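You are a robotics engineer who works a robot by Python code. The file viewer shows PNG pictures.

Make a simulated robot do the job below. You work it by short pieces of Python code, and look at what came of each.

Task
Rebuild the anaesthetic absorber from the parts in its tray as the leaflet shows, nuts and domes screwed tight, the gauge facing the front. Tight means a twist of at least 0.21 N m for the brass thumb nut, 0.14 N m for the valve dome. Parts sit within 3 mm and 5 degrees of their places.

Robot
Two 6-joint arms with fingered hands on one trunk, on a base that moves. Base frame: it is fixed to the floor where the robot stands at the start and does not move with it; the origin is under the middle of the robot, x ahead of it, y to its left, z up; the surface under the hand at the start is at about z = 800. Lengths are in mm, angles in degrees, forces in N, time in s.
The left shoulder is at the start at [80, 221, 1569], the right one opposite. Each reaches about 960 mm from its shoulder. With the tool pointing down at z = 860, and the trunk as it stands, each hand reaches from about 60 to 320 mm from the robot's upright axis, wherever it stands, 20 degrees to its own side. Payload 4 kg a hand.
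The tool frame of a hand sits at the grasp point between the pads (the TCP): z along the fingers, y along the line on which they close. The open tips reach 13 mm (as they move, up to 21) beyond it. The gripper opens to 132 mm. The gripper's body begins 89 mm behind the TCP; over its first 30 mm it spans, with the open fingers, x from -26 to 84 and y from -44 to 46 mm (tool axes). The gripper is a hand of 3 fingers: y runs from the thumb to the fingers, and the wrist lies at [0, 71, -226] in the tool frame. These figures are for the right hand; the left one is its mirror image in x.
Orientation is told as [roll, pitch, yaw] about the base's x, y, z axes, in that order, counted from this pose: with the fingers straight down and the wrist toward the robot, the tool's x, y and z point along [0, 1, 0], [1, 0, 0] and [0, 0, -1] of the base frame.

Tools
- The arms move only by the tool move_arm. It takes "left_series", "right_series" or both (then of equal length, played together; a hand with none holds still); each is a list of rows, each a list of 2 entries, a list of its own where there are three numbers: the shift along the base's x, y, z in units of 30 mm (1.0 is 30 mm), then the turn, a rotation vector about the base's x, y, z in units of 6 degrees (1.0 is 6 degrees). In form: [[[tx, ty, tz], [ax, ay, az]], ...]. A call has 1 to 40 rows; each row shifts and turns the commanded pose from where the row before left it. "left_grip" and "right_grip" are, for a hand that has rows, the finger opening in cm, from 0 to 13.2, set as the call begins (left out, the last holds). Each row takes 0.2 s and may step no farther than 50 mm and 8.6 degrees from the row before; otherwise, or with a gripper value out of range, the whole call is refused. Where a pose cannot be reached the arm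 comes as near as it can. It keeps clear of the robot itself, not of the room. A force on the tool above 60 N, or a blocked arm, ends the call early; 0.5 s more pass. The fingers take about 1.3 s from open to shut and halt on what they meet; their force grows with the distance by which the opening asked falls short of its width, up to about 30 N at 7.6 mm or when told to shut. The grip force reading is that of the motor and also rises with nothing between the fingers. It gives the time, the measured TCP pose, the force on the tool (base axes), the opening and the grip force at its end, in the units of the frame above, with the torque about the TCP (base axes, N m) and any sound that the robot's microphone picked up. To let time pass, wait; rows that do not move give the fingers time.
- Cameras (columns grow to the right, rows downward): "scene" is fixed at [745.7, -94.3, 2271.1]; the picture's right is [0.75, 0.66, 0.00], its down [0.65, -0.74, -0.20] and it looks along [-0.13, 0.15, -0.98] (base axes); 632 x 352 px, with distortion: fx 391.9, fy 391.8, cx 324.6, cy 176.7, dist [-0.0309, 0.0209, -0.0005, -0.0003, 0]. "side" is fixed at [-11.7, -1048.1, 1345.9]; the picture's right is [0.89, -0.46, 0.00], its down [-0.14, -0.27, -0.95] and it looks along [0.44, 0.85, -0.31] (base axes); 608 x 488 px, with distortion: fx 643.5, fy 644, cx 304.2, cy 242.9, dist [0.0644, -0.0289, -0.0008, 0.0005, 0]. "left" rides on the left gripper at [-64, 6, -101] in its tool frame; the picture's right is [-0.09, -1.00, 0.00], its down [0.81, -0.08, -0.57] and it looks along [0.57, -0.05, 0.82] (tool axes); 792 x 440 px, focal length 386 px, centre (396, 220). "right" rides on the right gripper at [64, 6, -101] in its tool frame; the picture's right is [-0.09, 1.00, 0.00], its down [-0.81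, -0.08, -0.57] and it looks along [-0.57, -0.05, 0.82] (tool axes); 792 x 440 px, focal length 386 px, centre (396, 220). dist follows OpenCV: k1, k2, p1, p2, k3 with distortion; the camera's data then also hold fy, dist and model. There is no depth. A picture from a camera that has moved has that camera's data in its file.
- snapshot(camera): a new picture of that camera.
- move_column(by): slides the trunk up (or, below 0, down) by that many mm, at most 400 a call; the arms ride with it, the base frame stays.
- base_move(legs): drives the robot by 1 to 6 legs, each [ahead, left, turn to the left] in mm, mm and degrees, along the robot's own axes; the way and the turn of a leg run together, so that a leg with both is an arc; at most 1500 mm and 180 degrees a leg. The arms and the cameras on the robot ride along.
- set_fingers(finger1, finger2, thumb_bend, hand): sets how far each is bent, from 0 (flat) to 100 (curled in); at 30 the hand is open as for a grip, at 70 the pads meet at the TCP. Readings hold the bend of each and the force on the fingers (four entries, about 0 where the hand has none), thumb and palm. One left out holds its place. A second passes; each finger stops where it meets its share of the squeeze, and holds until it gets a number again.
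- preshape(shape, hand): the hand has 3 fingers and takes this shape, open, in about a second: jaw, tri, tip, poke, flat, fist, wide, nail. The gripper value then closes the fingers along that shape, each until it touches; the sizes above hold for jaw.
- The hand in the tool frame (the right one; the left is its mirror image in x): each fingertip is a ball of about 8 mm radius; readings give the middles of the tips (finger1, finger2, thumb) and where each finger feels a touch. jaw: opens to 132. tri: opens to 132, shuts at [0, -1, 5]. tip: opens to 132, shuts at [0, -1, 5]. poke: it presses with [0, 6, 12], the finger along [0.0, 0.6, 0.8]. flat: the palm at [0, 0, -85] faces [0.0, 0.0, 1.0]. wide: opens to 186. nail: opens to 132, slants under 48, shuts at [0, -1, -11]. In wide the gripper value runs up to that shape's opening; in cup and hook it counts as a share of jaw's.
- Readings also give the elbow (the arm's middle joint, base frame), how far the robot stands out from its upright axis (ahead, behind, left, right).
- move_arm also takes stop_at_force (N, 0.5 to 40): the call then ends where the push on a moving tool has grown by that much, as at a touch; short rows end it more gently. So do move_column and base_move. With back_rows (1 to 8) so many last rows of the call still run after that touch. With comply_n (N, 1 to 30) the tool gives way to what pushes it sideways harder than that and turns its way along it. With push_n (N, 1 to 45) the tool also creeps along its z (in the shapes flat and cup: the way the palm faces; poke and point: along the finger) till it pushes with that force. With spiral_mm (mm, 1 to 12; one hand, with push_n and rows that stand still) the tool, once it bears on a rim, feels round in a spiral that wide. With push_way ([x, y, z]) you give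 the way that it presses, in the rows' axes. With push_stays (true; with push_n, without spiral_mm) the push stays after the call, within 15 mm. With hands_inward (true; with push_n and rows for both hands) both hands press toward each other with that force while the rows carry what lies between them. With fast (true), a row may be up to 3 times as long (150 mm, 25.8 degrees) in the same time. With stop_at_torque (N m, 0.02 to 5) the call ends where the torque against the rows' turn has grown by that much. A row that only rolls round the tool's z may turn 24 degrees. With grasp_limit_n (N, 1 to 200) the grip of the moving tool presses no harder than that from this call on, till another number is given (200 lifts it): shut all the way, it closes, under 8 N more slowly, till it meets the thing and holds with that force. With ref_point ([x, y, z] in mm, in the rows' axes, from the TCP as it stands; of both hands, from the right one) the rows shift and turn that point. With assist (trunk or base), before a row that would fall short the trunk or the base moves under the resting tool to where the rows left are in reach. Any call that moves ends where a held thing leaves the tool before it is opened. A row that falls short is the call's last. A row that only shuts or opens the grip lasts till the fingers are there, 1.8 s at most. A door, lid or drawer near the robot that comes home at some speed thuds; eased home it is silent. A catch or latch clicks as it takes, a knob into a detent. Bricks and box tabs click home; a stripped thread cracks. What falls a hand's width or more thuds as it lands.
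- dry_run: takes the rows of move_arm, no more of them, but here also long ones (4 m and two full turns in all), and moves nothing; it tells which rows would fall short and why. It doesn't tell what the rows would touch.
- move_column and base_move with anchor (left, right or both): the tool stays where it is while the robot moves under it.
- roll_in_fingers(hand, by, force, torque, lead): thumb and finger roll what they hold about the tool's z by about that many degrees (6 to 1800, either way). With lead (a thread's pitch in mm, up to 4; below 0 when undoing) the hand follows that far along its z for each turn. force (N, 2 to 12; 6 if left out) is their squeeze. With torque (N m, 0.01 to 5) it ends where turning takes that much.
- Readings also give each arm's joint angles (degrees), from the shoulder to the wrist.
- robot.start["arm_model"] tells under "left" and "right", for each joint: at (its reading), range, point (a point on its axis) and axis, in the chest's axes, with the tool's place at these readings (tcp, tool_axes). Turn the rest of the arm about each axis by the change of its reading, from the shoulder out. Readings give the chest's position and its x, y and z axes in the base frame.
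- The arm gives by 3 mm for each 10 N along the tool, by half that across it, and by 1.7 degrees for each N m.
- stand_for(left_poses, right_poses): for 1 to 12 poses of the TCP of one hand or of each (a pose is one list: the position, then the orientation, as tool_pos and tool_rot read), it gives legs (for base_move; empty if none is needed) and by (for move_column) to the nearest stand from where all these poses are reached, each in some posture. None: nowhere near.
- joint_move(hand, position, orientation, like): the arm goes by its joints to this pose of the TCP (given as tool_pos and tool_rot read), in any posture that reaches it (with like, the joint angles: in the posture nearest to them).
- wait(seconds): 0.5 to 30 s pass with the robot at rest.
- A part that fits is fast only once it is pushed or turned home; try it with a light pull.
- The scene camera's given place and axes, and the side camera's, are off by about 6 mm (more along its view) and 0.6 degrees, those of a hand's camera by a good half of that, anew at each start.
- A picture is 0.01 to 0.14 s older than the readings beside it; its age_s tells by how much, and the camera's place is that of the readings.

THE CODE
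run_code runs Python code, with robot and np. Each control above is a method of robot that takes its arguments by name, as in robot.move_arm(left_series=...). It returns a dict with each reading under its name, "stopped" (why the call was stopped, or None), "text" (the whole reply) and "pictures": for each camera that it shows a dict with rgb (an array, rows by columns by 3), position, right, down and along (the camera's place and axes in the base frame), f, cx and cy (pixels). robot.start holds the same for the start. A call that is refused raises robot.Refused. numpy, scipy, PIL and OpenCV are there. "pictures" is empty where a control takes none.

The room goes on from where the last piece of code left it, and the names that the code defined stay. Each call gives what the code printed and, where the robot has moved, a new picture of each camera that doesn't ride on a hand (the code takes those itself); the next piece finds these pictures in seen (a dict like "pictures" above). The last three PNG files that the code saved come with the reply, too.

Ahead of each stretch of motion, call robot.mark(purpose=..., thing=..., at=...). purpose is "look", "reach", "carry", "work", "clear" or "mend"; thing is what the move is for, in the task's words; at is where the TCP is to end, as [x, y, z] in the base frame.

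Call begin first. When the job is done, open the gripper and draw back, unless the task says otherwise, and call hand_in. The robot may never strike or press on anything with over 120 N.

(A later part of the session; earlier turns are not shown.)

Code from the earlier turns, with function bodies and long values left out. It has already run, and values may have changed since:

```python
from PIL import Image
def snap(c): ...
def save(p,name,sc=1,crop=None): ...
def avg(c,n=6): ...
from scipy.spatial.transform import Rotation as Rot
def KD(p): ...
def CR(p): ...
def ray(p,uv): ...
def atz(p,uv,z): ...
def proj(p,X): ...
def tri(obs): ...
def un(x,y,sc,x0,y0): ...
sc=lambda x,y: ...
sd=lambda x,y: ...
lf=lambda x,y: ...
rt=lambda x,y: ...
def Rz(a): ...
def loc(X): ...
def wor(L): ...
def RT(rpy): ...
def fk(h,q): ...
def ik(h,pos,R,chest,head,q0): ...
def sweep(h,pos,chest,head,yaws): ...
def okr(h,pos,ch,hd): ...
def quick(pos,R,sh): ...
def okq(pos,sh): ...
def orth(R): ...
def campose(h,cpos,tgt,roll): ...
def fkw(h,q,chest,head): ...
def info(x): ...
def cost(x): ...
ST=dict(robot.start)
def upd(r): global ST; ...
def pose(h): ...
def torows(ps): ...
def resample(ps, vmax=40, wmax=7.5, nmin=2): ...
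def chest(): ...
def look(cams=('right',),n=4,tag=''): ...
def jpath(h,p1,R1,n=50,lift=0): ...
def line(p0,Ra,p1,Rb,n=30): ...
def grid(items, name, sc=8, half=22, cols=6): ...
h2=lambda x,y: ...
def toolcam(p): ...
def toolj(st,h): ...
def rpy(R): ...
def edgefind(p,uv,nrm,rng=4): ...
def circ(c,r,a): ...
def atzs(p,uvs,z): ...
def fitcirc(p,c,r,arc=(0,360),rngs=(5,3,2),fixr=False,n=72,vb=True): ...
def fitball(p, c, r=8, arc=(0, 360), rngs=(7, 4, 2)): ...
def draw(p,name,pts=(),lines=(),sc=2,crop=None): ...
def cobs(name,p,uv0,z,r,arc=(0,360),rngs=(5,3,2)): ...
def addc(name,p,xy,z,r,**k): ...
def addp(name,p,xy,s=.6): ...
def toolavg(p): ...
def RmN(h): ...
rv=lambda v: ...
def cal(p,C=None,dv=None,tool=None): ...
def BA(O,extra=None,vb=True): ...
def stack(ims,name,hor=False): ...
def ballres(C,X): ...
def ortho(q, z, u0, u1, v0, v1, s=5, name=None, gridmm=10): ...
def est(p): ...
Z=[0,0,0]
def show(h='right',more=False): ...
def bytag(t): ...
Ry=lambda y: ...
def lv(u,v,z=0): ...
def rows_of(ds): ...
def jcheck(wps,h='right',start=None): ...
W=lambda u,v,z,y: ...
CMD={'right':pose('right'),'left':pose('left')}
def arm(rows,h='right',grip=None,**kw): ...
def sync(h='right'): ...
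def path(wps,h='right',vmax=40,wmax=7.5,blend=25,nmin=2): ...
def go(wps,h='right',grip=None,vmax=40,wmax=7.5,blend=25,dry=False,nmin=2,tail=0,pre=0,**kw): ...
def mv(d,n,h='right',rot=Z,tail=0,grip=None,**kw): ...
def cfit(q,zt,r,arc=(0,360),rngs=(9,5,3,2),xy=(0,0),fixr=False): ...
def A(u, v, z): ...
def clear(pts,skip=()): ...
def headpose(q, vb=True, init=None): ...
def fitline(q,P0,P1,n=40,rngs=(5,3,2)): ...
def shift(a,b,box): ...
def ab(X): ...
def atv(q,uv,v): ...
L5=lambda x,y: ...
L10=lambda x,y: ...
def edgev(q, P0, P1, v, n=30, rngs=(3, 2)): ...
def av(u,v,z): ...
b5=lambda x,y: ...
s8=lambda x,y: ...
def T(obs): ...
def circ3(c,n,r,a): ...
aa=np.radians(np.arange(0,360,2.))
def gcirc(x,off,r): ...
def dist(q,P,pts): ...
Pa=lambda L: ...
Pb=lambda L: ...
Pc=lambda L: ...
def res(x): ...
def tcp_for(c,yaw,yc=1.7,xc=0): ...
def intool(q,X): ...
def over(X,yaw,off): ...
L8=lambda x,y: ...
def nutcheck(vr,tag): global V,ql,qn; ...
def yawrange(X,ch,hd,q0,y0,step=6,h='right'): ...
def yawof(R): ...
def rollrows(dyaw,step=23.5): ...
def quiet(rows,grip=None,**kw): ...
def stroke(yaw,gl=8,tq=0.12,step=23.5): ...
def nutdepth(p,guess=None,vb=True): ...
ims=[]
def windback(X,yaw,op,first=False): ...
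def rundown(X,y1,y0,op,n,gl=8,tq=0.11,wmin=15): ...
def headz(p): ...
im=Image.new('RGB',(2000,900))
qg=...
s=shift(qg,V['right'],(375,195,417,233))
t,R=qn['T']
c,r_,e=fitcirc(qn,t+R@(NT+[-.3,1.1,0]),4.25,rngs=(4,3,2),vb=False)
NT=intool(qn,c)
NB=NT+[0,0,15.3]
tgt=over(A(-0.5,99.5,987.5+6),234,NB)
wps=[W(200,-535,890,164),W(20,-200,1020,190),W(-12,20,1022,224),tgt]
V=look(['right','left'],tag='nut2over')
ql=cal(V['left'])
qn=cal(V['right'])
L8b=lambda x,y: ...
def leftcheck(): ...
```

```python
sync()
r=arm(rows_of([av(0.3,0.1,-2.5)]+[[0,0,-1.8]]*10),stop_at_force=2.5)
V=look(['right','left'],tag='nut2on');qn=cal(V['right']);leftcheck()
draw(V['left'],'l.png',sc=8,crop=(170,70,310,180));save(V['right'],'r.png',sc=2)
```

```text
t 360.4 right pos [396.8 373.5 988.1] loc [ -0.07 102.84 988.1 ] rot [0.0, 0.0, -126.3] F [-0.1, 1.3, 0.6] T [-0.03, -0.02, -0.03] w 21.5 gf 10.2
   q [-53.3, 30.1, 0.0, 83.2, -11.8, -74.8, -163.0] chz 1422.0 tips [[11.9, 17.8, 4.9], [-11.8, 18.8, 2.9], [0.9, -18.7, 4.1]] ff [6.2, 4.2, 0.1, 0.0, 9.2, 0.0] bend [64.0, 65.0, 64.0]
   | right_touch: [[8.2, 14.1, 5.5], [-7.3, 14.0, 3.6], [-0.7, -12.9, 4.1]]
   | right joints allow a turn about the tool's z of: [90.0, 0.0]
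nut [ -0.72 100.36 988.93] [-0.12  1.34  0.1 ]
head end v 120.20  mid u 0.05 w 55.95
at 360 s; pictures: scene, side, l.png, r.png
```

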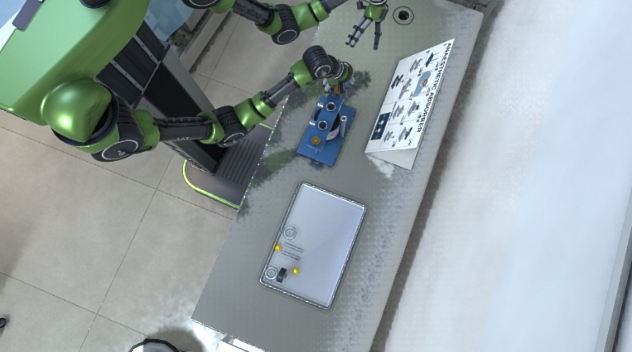

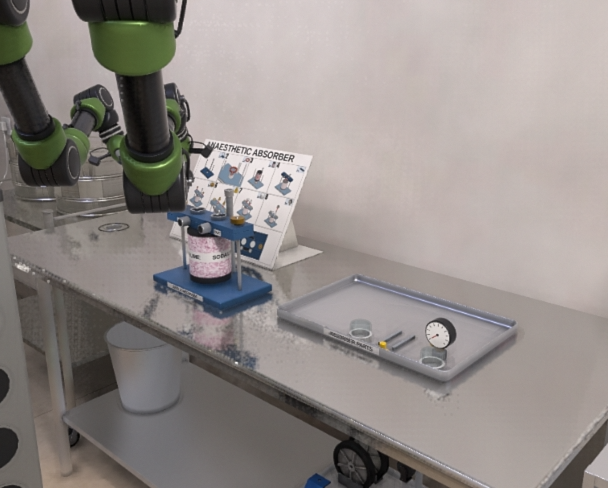

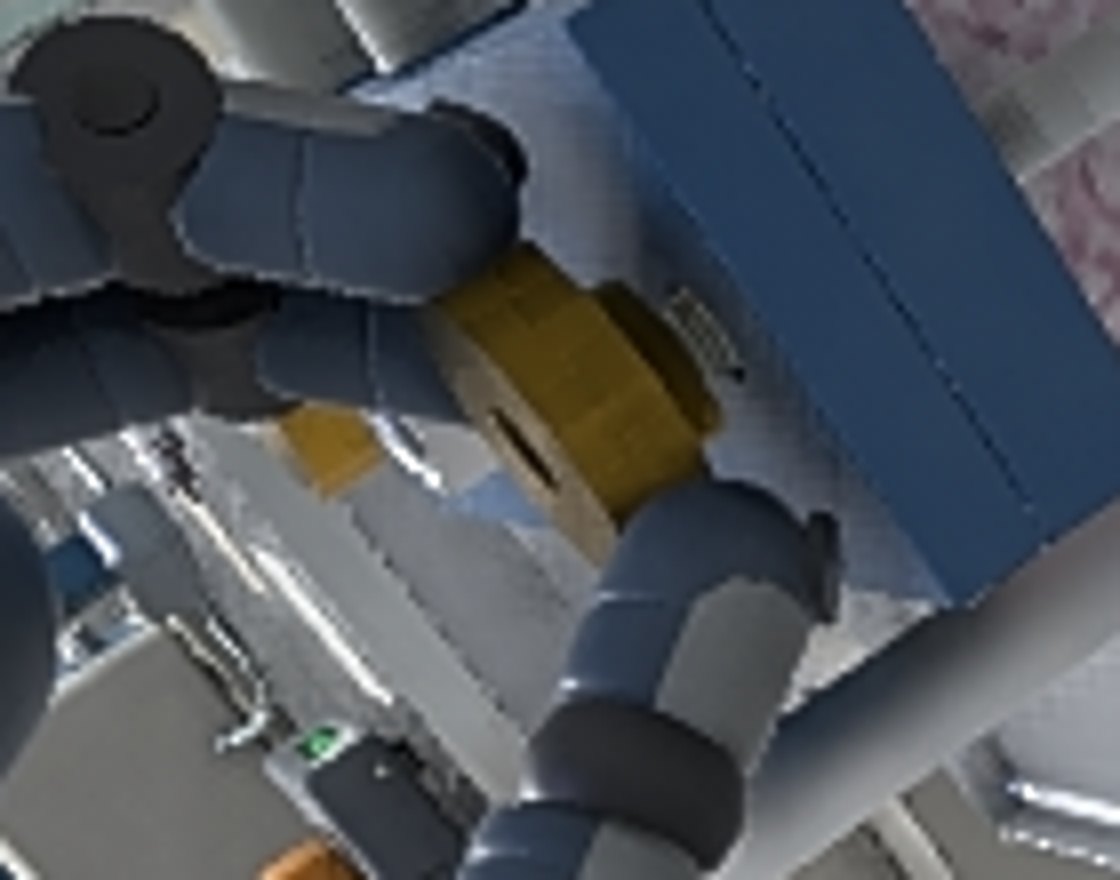

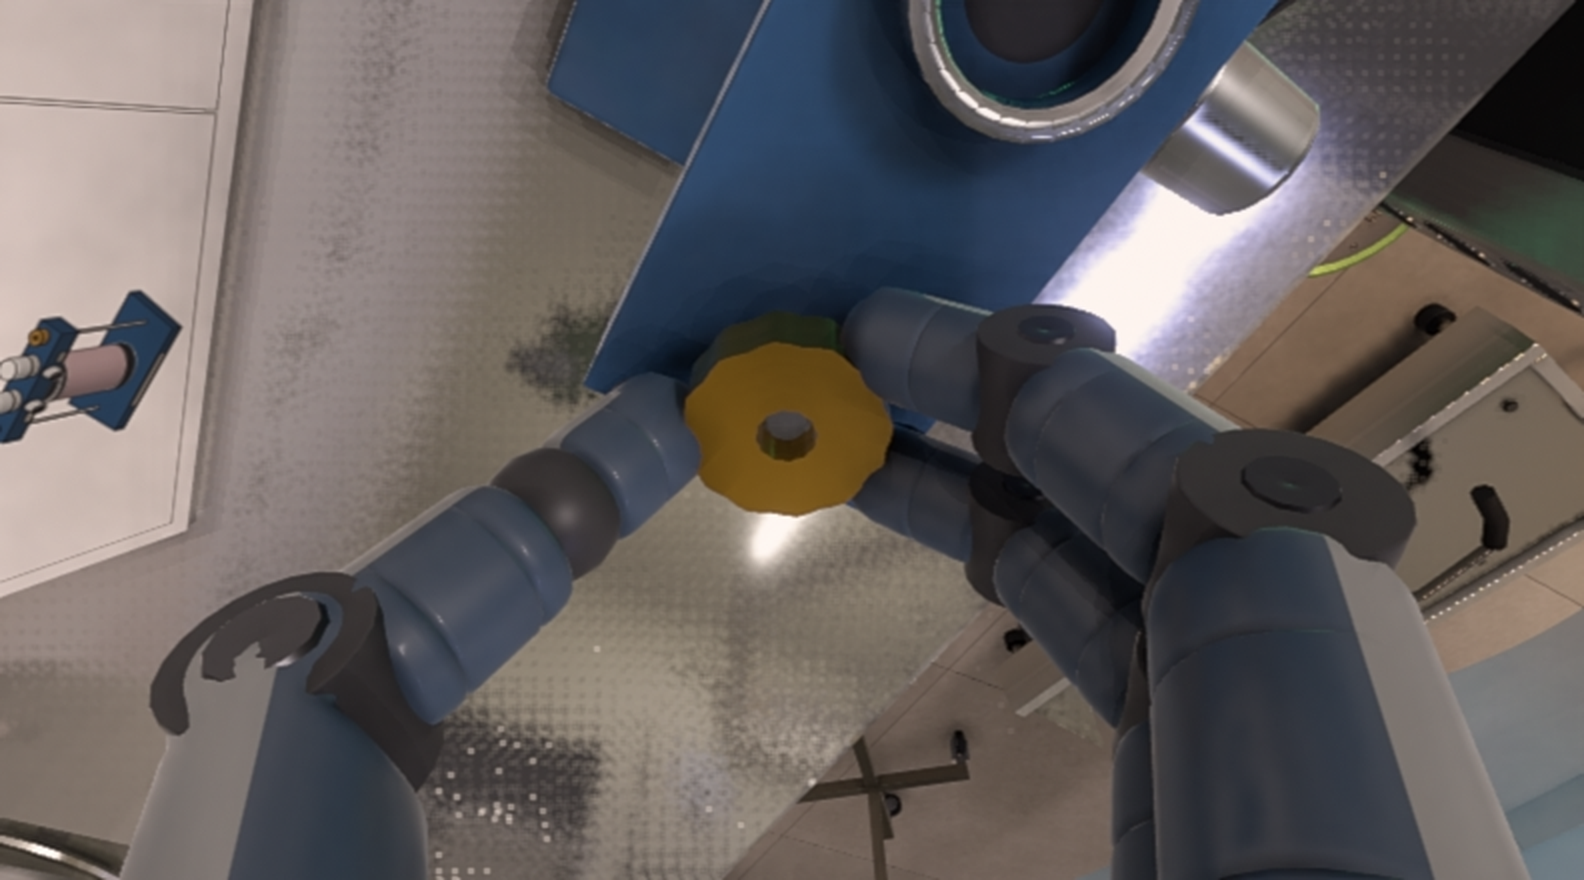

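```python
ch,hd=chest();print(yawrange(A(0,100,987),ch,hd,ST['right_joint angles'],220,step=2))
robot.mark(purpose='work',thing='brass thumb nut',at=A(0,100,986).round().tolist())
XL=A(-0.4,99.6,987.5)
r=quiet(rollrows(140-yawof(CMD['right'][1]),24),stop_at_torque=0.11)
if not r['stopped']: r=rundown(XL,235,140,3.3,3)
V=look(['right','left'],tag='nut2r1');headz(V['left'])
draw(V['left'],'l.png',sc=8,crop=(170,70,310,180));save(V['right'],'r.png',sc=2)
```

```text
[134, 240]
t 361.8 [  2.9  98.9 988.8] yaw 139.7 [0.2 0.1] F [0.6, -3.3, 1.8] T [-0.02, 0.0, 0.04] w 21.5 gf 9.7  []
t 364.2 [ -0.2 101.4 987.4] yaw 235.1 [ 0.1 -0.2] F [-0.4, 0.6, -0.8] T [-0.03, 0.0, 0.01] w 32.4 gf 0.1  []
t 366.4 [  0.6  99.1 985.5] yaw 140.0 [0.  0.2] F [2.4, -3.5, -1.2] T [-0.05, 0.0, 0.03] w 20.9 gf 7.7  []
t 369.7 [ -0.4 102.7 986.6] yaw 234.7 [ 0.1 -0.4] F [0.3, 0.1, 0.3] T [0.0, -0.04, 0.0] w 32.3 gf 0.1  []
t 371.9 [  0.6  99.9 986. ] yaw 140.3 [0.2 0.5] F [4.1, -3.0, 0.8] T [-0.01, 0.0, 0.03] w 21.0 gf 7.7  []
t 375.2 [  0.2 101.5 987.7] yaw 235.0 [ 0.1 -0.4] F [0.0, 0.0, -0.1] T [-0.01, 0.01, -0.01] w 32.2 gf 0.1  []
t 377.5 [  0.9  99.5 987.3] yaw 139.8 [0.3 0.4] F [4.8, -2.7, -0.2] T [-0.02, -0.01, 0.03] w 21.8 gf 7.9  []
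left end top [-26.   971.81] [ 22.   972.25] bottom [-26.   945.97] [ 22.   946.42] post shift [-0.18 -0.12]
at 377 s; pictures: scene, side, l.png, r.png
```

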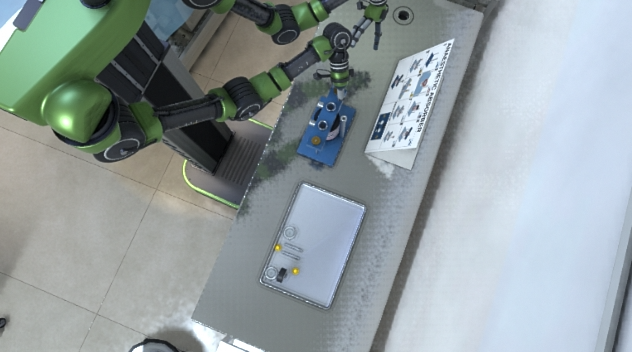

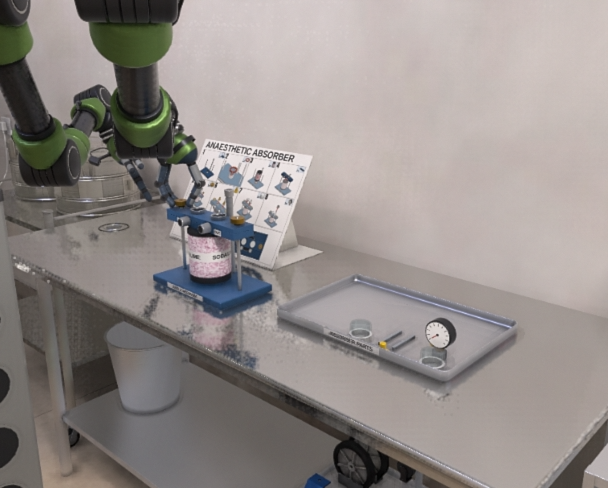

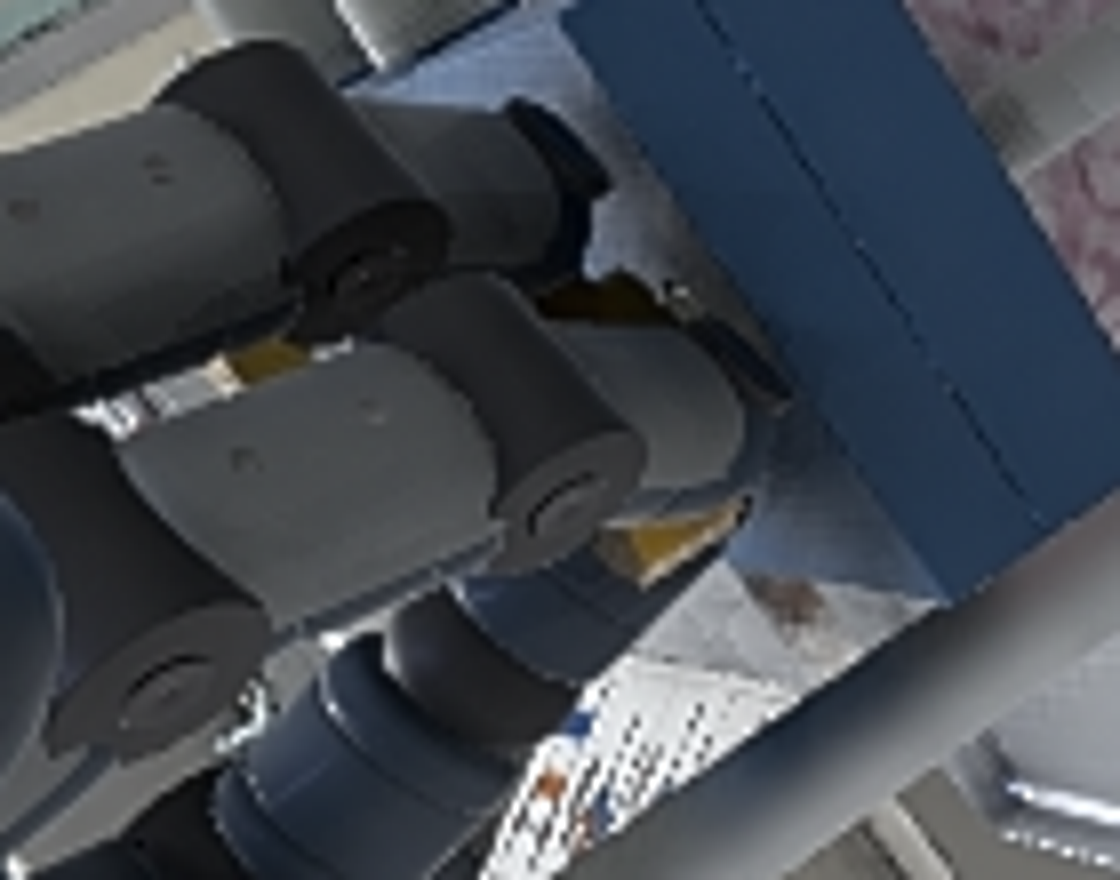

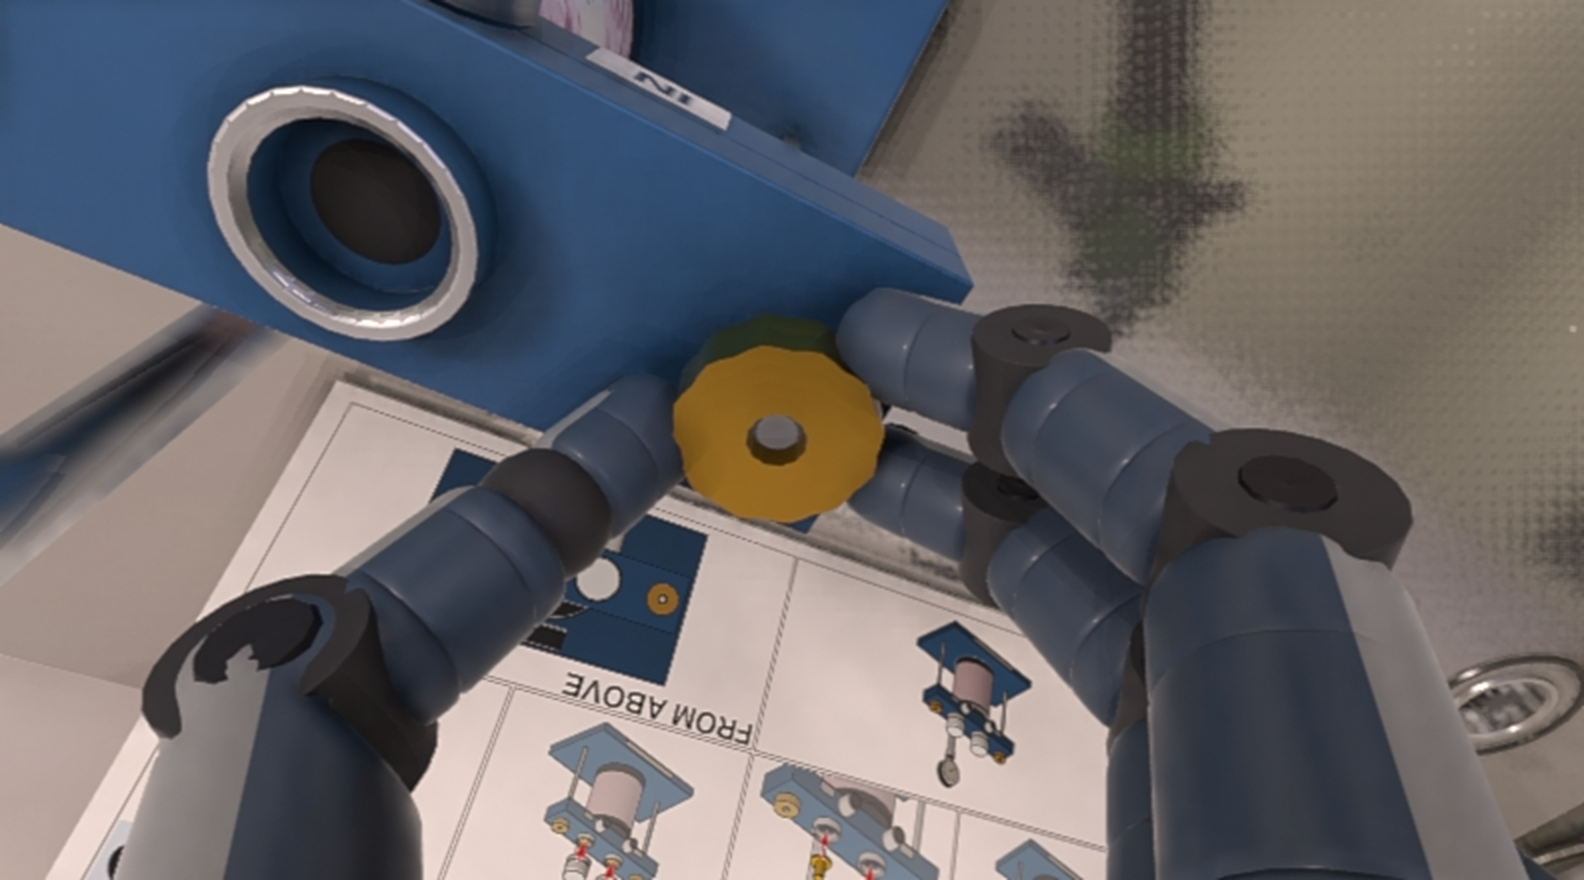

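```python
for tg in ('nut1r2','nut1r5','nut1r6','nut1r7','nut2over','nut2on','nut2r1'):
    print(tg,end=' ');headz(bytag(tg)['left'])
ims=[draw(bytag(tg)['left'],None,sc=10,crop=(180,105,235,145)) for tg in ('nut1r2','nut1r6','nut1r7','nut2on')]
im=Image.new('RGB',(1100,800))
for k,i in enumerate(ims): im.paste(i,((k%2)*550,(k//2)*400))
im.save('a.png')
```

```text
nut1r2 left end top [-26.   970.41] [ 22.   970.75] bottom [-26.   944.61] [ 22.   945.04] post shift [ 0.06 -0.03]
nut1r5 left end top [-26.   971.14] [ 22.   971.28] bottom [-26.  945.5] [ 22.  945.6] post shift [-0.04 -0.14]
nut1r6 left end top [-26.   972.79] [ 22.   972.99] bottom [-26.   946.96] [ 22.   947.33] post shift [-0.   -0.13]
nut1r7 left end top [-26.   970.67] [ 22.   971.16] bottom [-26.   945.07] [ 22.  945.6] post shift [ 0.23 -0.02]
nut2over left end top [-26.  971.5] [ 22.   971.86] bottom [-26.   945.84] [ 22.   946.11] post shift [ 0.45 -1.59]
nut2on Traceback (most recent call last):
  File "code123", line 3, in <module>
    print(tg,end=' ');headz(bytag(tg)['left'])
                      ~~~~~^^^^^^^^^^^^^^^^^^^
  File "code113", line 9, in headz
    print('left end top',t_[0].round(2),t_[1].round(2),'bottom',b_[0].round(2),b_[1].round(2),'post shift',shift(bytag('nut1r2')['left'],p,(222,178,256,206)).round(2))
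                                                                                                           ~~~~~^^^^^^^^^^^^^^^^^^^^^^^^^^^^^^^^^^^^^^^^^^^^^
  File "code65", line 17, in shift
    _,w=cv2.findTransformECC(g(a)[y0:y1,x0:x1],g(b),w,cv2.MOTION_TRANSLATION);return w[:,2]-[x0,y0]
        ~~~~~~~~~~~~~~~~~~~~^^^^^^^^^^^^^^^^^^^^^^^^^^^^^^^^^^^^^^^^^^^^^^^^^
cv2.error: OpenCV(4.12.0) /io/opencv/modules/video/src/ecc.cpp:589: error: (-7:Iterations do not converge) The algorithm stopped before its convergence. The correlation is going to be minimized. Images may be uncorrelated or non-overlapped in function 'findTransformECC'
at 377 s; pictures: none, as the robot has not moved
```

```python
def headz(p):
    q=cal(p,tool=cal(bytag('nut1r2')['left'])['T']);t_=edgev(q,(-26,971),(22,971),120,rngs=(4,2));b_=edgev(q,(-26,945),(22,945),120,rngs=(4,2))
    print('left end rise: top %.2f bottom %.2f'%((t_[0][1]+t_[1][1])/2-970.58,(b_[0][1]+b_[1][1])/2-944.82),'base shift',shift(bytag('nut1r2')['left'],p,(380,60,420,105)).round(2))
XL=A(-0.2,99.6,987.0)
r=rundown(XL,236,140,3.3,7)
V=look(['right','left'],tag='nut2r2');headz(V['left'])
save(V['right'],'r.png',sc=2)
```

```text
t 380.8 [ -0.2 100.6 987.4] yaw 236.2 [ 0.2 -0.6] F [0.3, 0.5, -0.1] T [-0.01, 0.0, 0.03] w 31.2 gf 0.1  []
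t 383.2 [  0.5  98.8 986.2] yaw 140.0 [0.5 0.3] F [3.2, -2.7, -0.1] T [0.0, -0.02, 0.04] w 20.0 gf 8.1  []
t 386.1 [ -0.1 100.9 987. ] yaw 235.9 [ 0.4 -0.6] F [-0.8, -0.3, 0.4] T [0.02, 0.01, -0.03] w 33.2 gf 0.1  []
t 388.1 [  0.   99.4 987. ] yaw 140.0 [0.5 0.6] F [2.4, -0.7, 0.3] T [0.01, 0.04, 0.05] w 23.4 gf 8.5  []
t 390.6 [ -0.   99.8 986.9] yaw 236.0 [ 0.5 -0.8] F [0.3, -0.9, 0.3] T [0.03, 0.0, 0.01] w 32.8 gf 0.1  []
t 392.6 [  0.7  98.5 987.4] yaw 140.1 [0.6 0.8] F [-0.1, -2.8, 0.0] T [0.03, 0.01, 0.06] w 21.7 gf 7.7  []
t 395.8 [  0.3 100.2 986.6] yaw 235.8 [ 0.4 -0.9] F [-0.3, 0.2, 0.3] T [0.02, 0.01, 0.01] w 32.5 gf 0.0  []
t 397.9 [ -0.   98.7 984.7] yaw 140.1 [0.4 0.7] F [1.5, -1.5, -0.2] T [0.01, 0.03, 0.04] w 20.7 gf 6.8  []
t 400.1 [ -1.5 100.7 987.7] yaw 235.9 [ 0.7 -0.7] F [-0.4, 0.1, 0.5] T [-0.02, -0.01, -0.03] w 33.8 gf 0.2  []
t 402.2 [ -0.4 100.5 986.3] yaw 140.3 [0.3 0.8] F [2.1, -0.9, 0.3] T [0.04, 0.05, 0.03] w 22.2 gf 7.8  []
t 404.4 [  0.  100.4 988.1] yaw 235.8 [ 0.7 -0.6] F [-0.4, -0.1, 0.2] T [0.0, -0.02, 0.02] w 33.1 gf 0.2  []
t 406.6 [  1.   98.  988.1] yaw 140.0 [0.6 0.8] F [3.1, -0.7, -0.2] T [-0.01, 0.03, 0.03] w 21.5 gf 8.0  []
t 409.0 [ -1.9 101.3 986. ] yaw 236.3 [ 0.2 -1.4] F [-0.5, 0.6, 0.5] T [-0.02, 0.0, -0.02] w 31.8 gf 0.1  []
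t 411.2 [  0.5 100.4 985.2] yaw 139.9 [1.1 0.5] F [4.8, 3.1, 0.5] T [0.02, -0.02, 0.04] w 19.4 gf 8.2  []
left end rise: top 1.68 bottom 1.86 base shift [-0.12 -0.16]
at 411 s; pictures: scene, side, r.png
```

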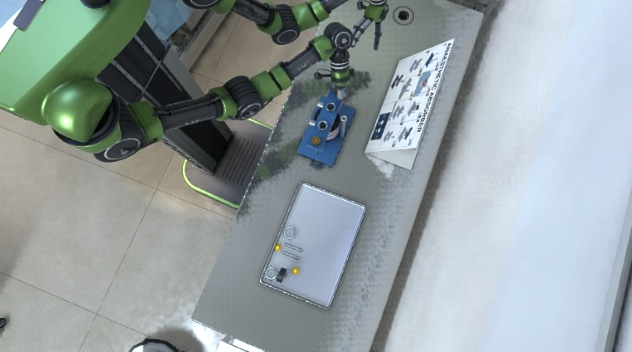

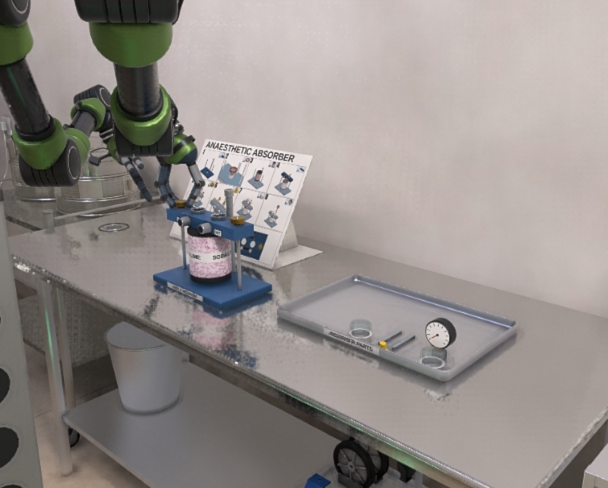

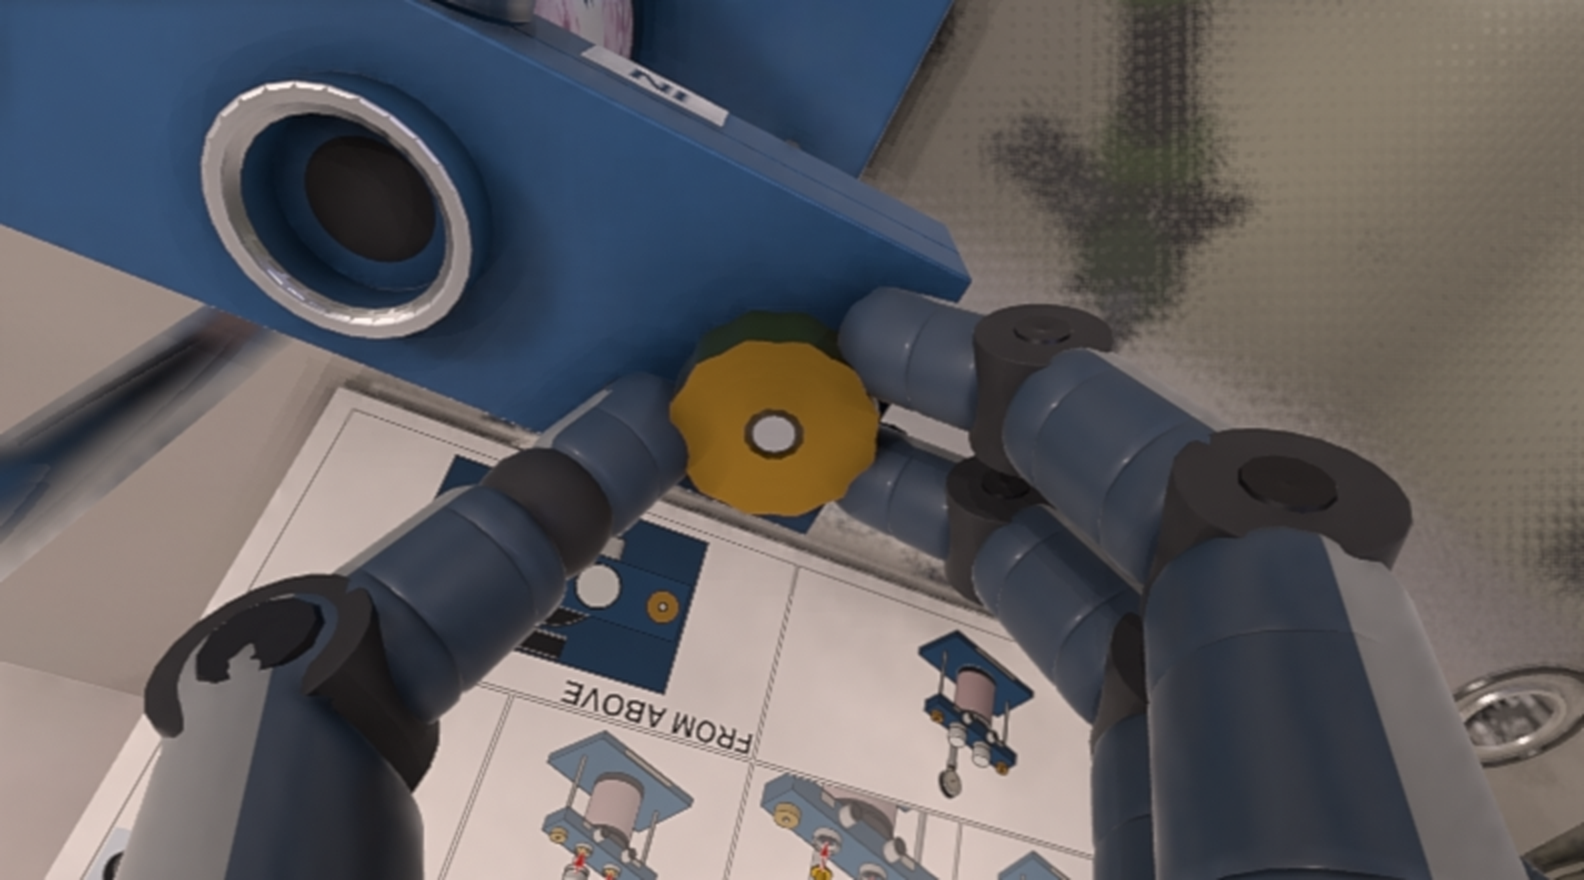

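```python
XL=A(-0.2,99.6,986.6)
for k in range(3):
    r=rundown(XL,236,140,3.3,1)
    V=look(['left'],n=2,tag='nut2r3');headz(V['left'])
    if r['stopped']: break
V=look(['right','left'],tag='nut2r3');save(V['right'],'r.png',sc=2)
```

```text
t 415.0 [ -1.1 100.7 987.5] yaw 235.8 [-0.8 -1.8] F [-0.2, 1.0, -0.9] T [-0.01, 0.01, 0.01] w 33.3 gf 0.0  []
t 417.5 [  0.1  99.8 986.4] yaw 140.0 [ 1.6 -0.7] F [2.7, 0.5, 0.2] T [0.01, -0.02, 0.01] w 19.3 gf 8.0  []
left end rise: top 1.66 bottom 1.81 base shift [-0.33  0.1 ]
t 420.2 [ -0.5 101.1 986.9] yaw 236.1 [-2. -1.] F [-0.3, -0.2, 0.7] T [0.02, -0.04, -0.01] w 32.4 gf 0.0  []
t 422.5 [  0.2  98.9 986. ] yaw 139.8 [ 1.2 -2.2] F [2.1, 1.6, -0.2] T [0.0, 0.02, 0.04] w 20.9 gf 6.2  []
left end rise: top 1.45 bottom 1.49 base shift [-0.06  0.07]
t 425.2 [  0.2  99.1 987.6] yaw 236.0 [-3.5  0.9] F [0.1, 0.3, 0.1] T [0.02, -0.01, 0.01] w 32.4 gf 0.1  []
t 427.6 [  0.1  98.6 986.7] yaw 140.0 [-0.6 -3.2] F [3.3, -1.4, 0.2] T [-0.06, -0.05, 0.03] w 21.4 gf 8.5  []
left end rise: top 1.10 bottom 1.19 base shift [0.09 0.03]
at 428 s; pictures: scene, side, r.png
```

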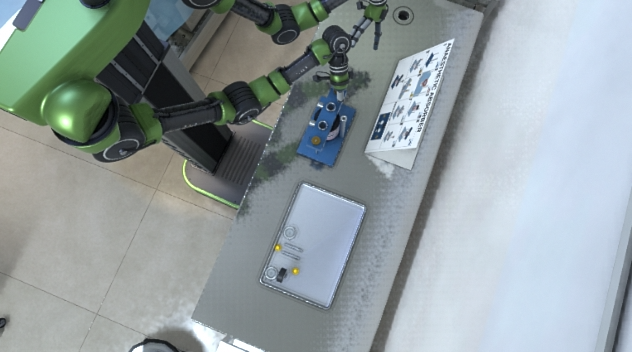

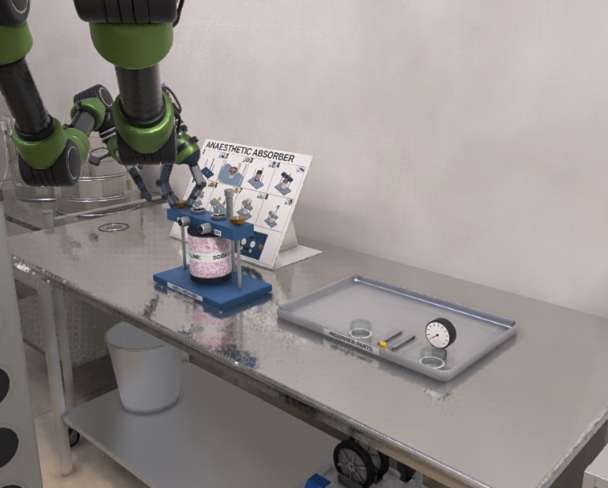

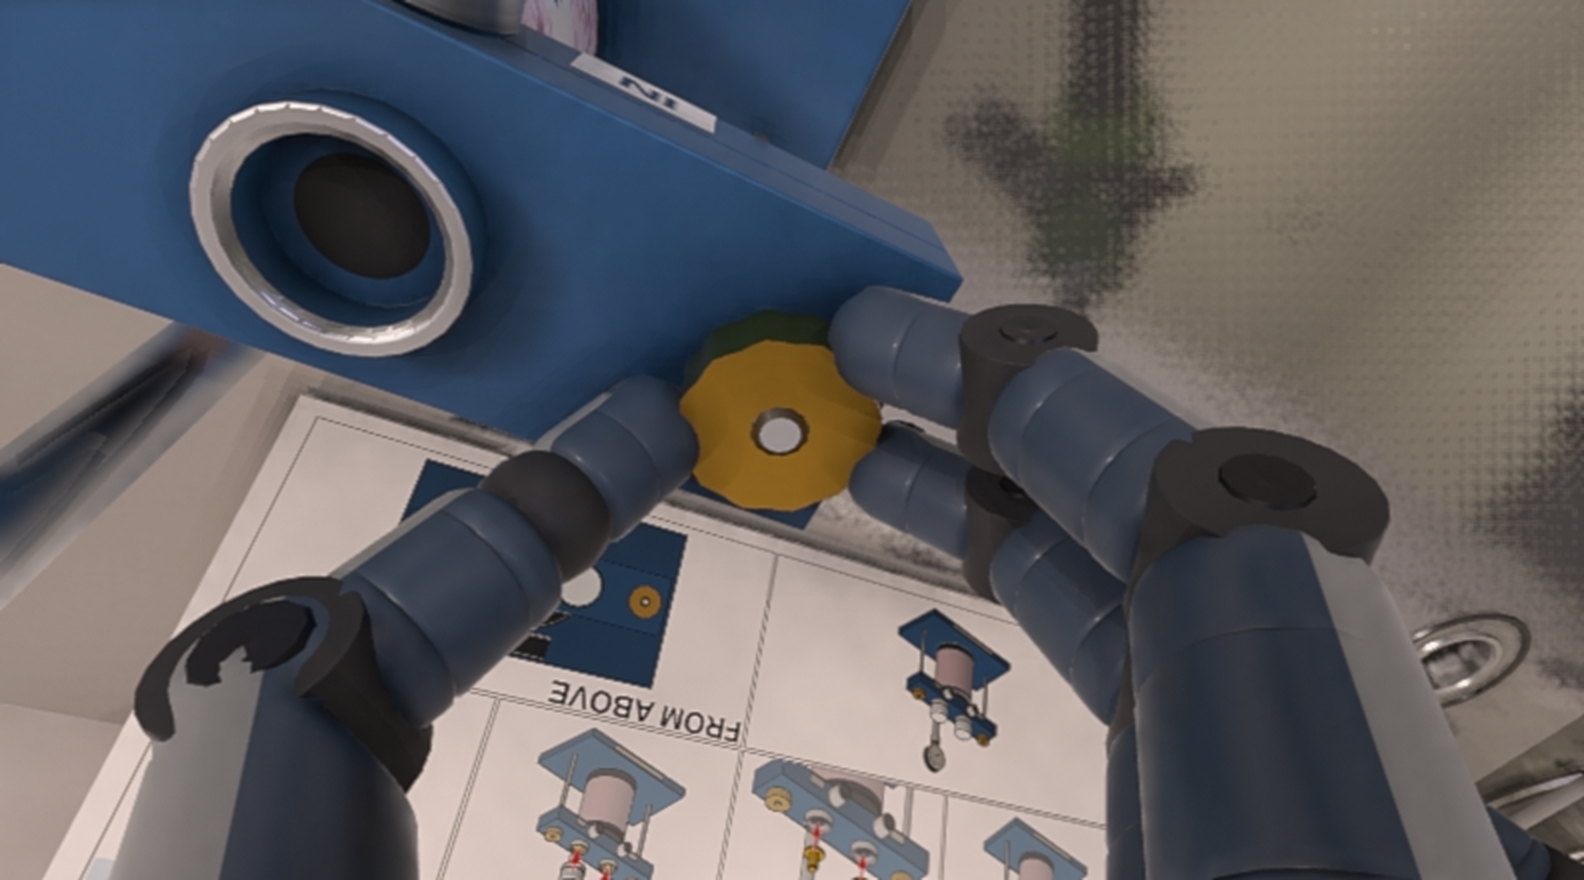

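```python
def windback(X,yaw,op,first=False):
    p,R=CMD['right'];d=yaw-yawof(R);rows=[] if first else [[Z,Z]]
    e=np.array(X)-p;tilt=np.degrees(np.arccos(min(1,-R[2,2])))
    if np.linalg.norm(e)>1.6 or tilt>1.0:
        d1=d-6*np.sign(d);rows+=rollrows(d1,24);R1=rv(-R[:,2]*d1)@R;w=np.degrees(Rot.from_matrix(Ry(yaw)@R1.T).as_rotvec());rows.append([(e/30).tolist(),(w/6).tolist()])
    else: rows+=rollrows(d,24)
    return quiet(rows,op)
XL=A(-0.2,99.6,986.2)
for k in range(3):
    r=rundown(XL,236,140,3.4,1)
    V=look(['left'],n=2,tag='nut2r4');headz(V['left'])
    if r['stopped']: break
V=look(['right','left'],tag='nut2r4');save(V['right'],'r.png',sc=2)
```

```text
t 430.7 [ -0.5  98.7 986.6] yaw 235.9 [ 0.1 -0.3] F [-0.7, -1.0, -0.2] T [0.02, -0.02, 0.03] w 35.1 gf 0.0  []
t 433.2 [ -0.1  98.5 986.4] yaw 140.1 [0.  0.1] F [0.6, 1.4, -0.3] T [0.01, 0.02, 0.01] w 22.1 gf 7.4  []
left end rise: top 1.04 bottom 1.23 base shift [-0.06  0.1 ]
t 435.6 [ -1.4  99.3 986.2] yaw 236.0 [0.3 0.2] F [-0.4, 0.7, -0.8] T [0.01, 0.04, 0.01] w 33.7 gf 0.1  []
t 437.7 [ -0.9  99.5 985.3] yaw 140.3 [-0.1  0.5] F [2.9, -1.5, 0.0] T [-0.01, 0.0, 0.06] w 21.9 gf 8.1  []
left end rise: top 0.70 bottom 0.81 base shift [-0.01  0.02]
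t 440.1 [ -1.9 100.4 985.3] yaw 235.6 [ 0.2 -0.4] F [0.6, -0.3, -0.2] T [-0.04, 0.05, -0.03] w 35.5 gf 0.1  []
t 442.8 [ -0.3 100.1 983.8] yaw 142.6 [-0.3  0.2] F [2.4, 1.3, -0.1] T [0.05, 0.04, 0.05] w 22.2 gf 7.9 stopped in row 5 (right hand): the torque grew by the amount asked; the commanded pose is now the measured one []
left end rise: top 0.18 bottom 0.30 base shift [0.22 0.05]
at 443 s; pictures: scene, side, r.png
```

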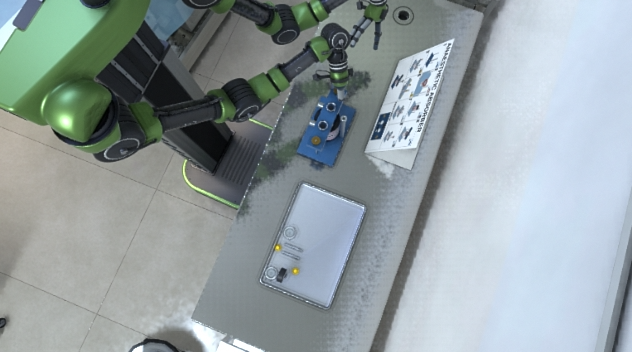

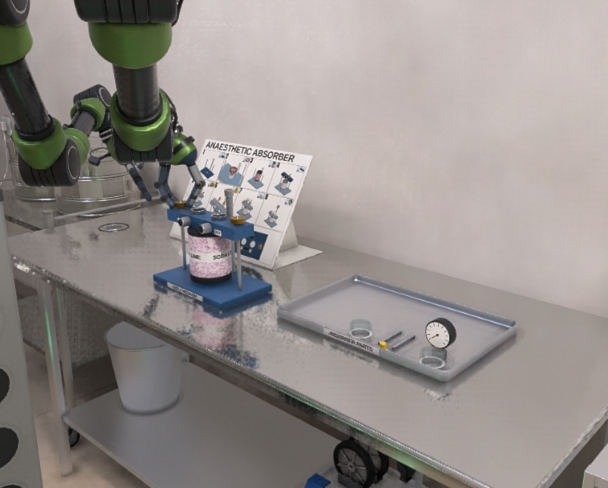

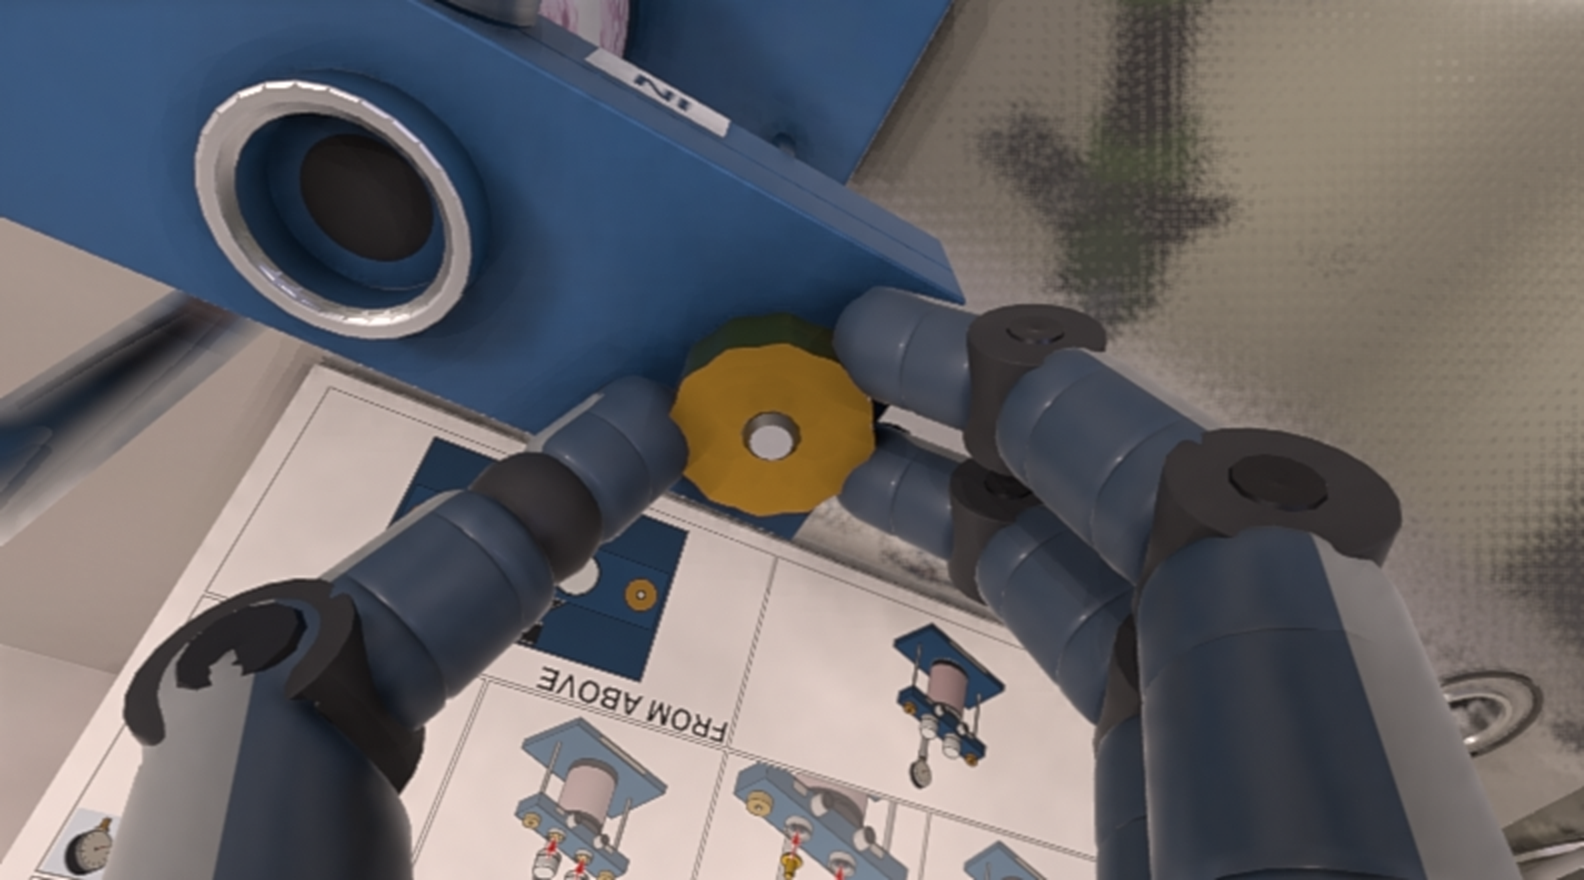

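```python
def tighten(y0,gl,tq,step=5):
    d=y0-yawof(CMD['right'][1]);r=quiet([[Z,Z]]*2+rollrows(d,step),0,grasp_limit_n=gl,stop_at_torque=tq);print('   ff',ST['right_finger forces'],ST.get('right_touch'));return r
XL=A(-0.4,99.6,985.6)
r=windback(XL,236,3.3)
r=tighten(140,20,0.28,6)
V=look(['right','left'],tag='nut2r5');headz(V['left']);save(V['right'],'r.png',sc=2)
```

```text
t 445.1 [ -1.9  99.4 986. ] yaw 236.2 [0.1 0. ] F [0.0, 0.3, -0.2] T [-0.03, -0.01, 0.0] w 33.4 gf 0.1  []
t 447.4 [ -2.3 102.1 985.9] yaw 219.9 [-0.2 -0.5] F [-2.9, 5.4, 0.3] T [-0.02, 0.01, 0.07] w 22.7 gf 20.1 stopped in row 7 (right hand): the torque grew by the amount asked; the commanded pose is now the measured one []
   ff [12.0, 9.8, 0.0, 0.1, 19.1, 0.1] [[10.1, 11.5, 5.5], [-7.4, 10.3, 4.0], [2.5, -15.6, 2.8]]
left end rise: top 0.41 bottom 0.45 base shift [0.26 0.08]
at 447 s; pictures: scene, side, r.png
```

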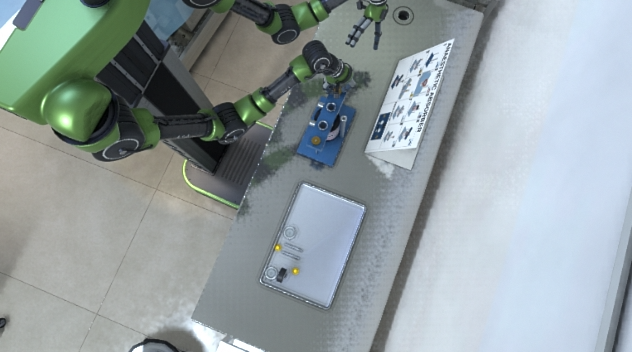

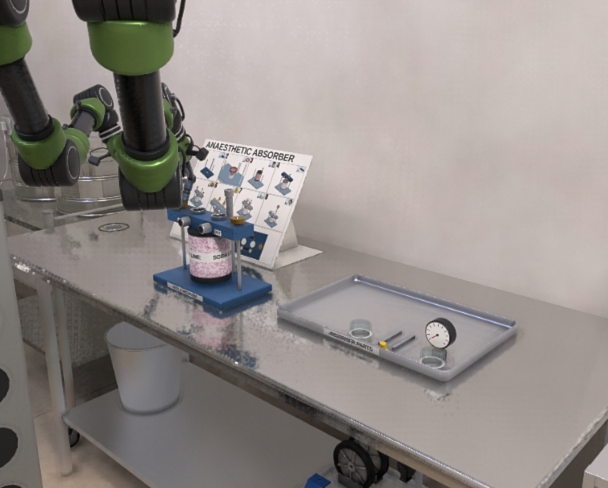

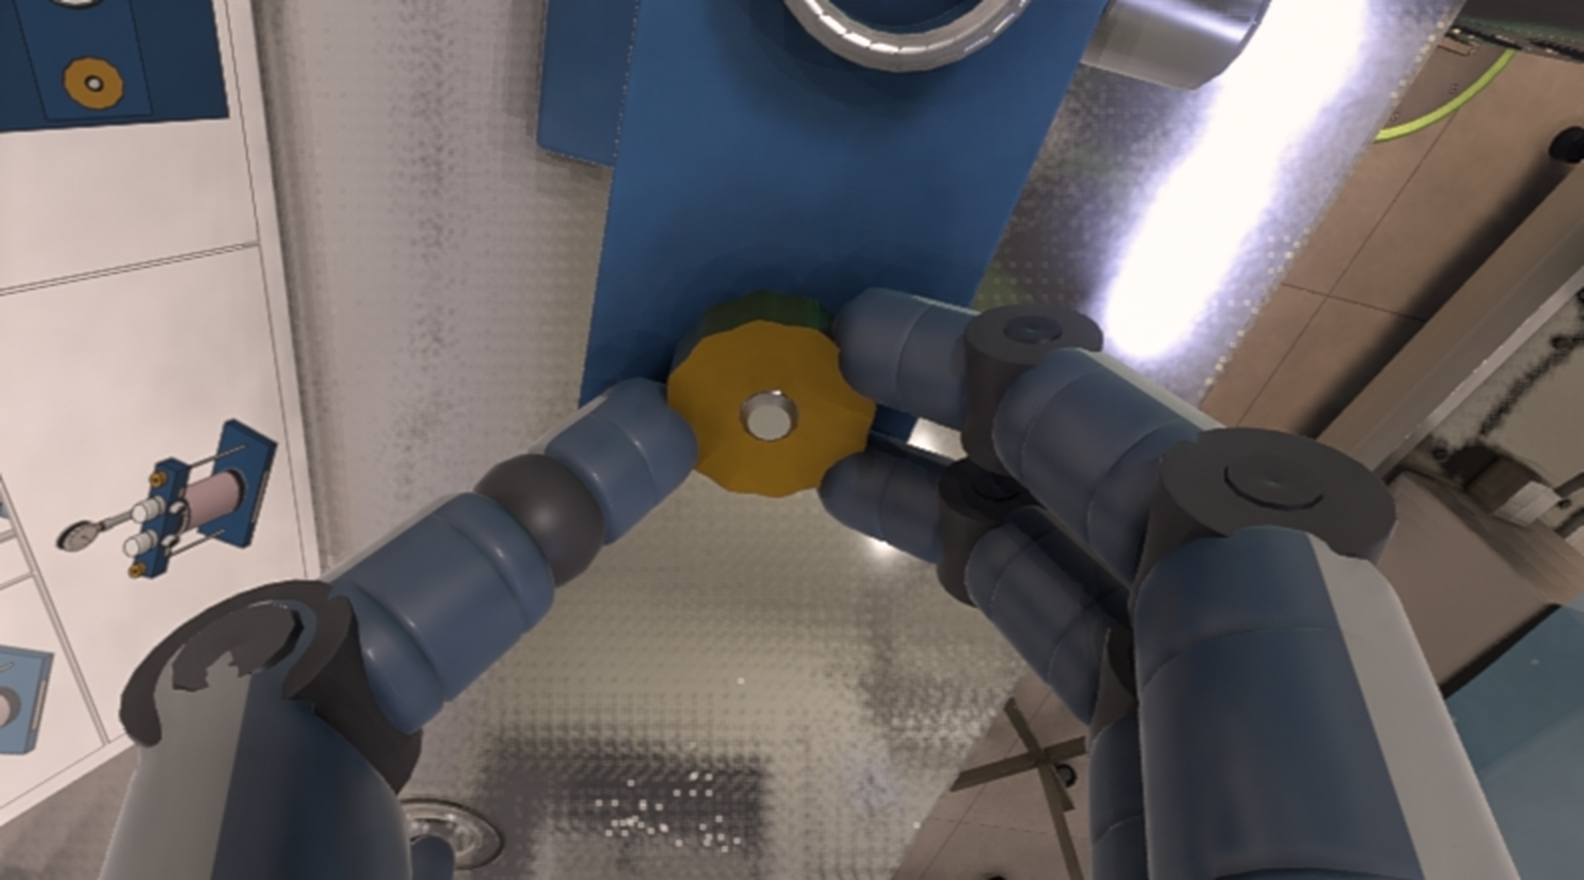

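```python
XR=A(-0.6,-100.6,986.0)
p,R=pose('right');sync()
robot.mark(purpose='reach',thing='brass thumb nut',at=XR.round().tolist())
wps=[(A(-1.5,100.5,1013),Ry(220)),(A(-10,0,1018),Ry(221)),(A(-0.6,-100.6,1016),Ry(222)),(A(-0.6,-100.6,1002),Ry(222))]
r=go(wps,grip=3.7,pre=1,vmax=36,blend=14,grasp_limit_n=8)
V=look(['right','left'],tag='nut1again');qn=cal(V['right']);headz(V['left'])
c,r_,e=fitcirc(qn,A(-0.6,-100.6,985.7),14.7,rngs=(8,4,3));print(intool(qn,c))
save(V['right'],'r.png',sc=2);draw(V['left'],'l.png',sc=8,crop=(170,70,310,180))
```

```text
t 452.4 right pos [ 463.3  183.2 1003.3] loc [   2.61  -98.73 1003.3 ] rot [0.2, 0.0, -137.9] F [-0.3, -0.4, 0.4] T [-0.04, 0.02, 0.0] w 35.7 gf 0.1
   q [-38.0, 11.6, 0.0, 114.2, -9.2, -86.4, -168.6] chz 1419.9 tips [[12.0, 25.5, 4.4], [-12.2, 26.0, 5.2], [-0.1, -27.8, 3.8]] ff [0.1, 0.0, 0.1, 0.1, 0.0, 0.1] bend [59.0, 59.0, 59.0]
   | right joints allow a turn about the tool's z of: [70.0, 0.0]
left end rise: top 0.11 bottom 0.26 base shift [0.47 0.09]
  circ c [461.68 183.38 985.7 ] loc [  1.13 -98.04 985.7 ] r 14.96 n 72 mad 0.13
[-0.32  1.86 17.87]
at 452 s; pictures: scene, side, r.png, l.png
```

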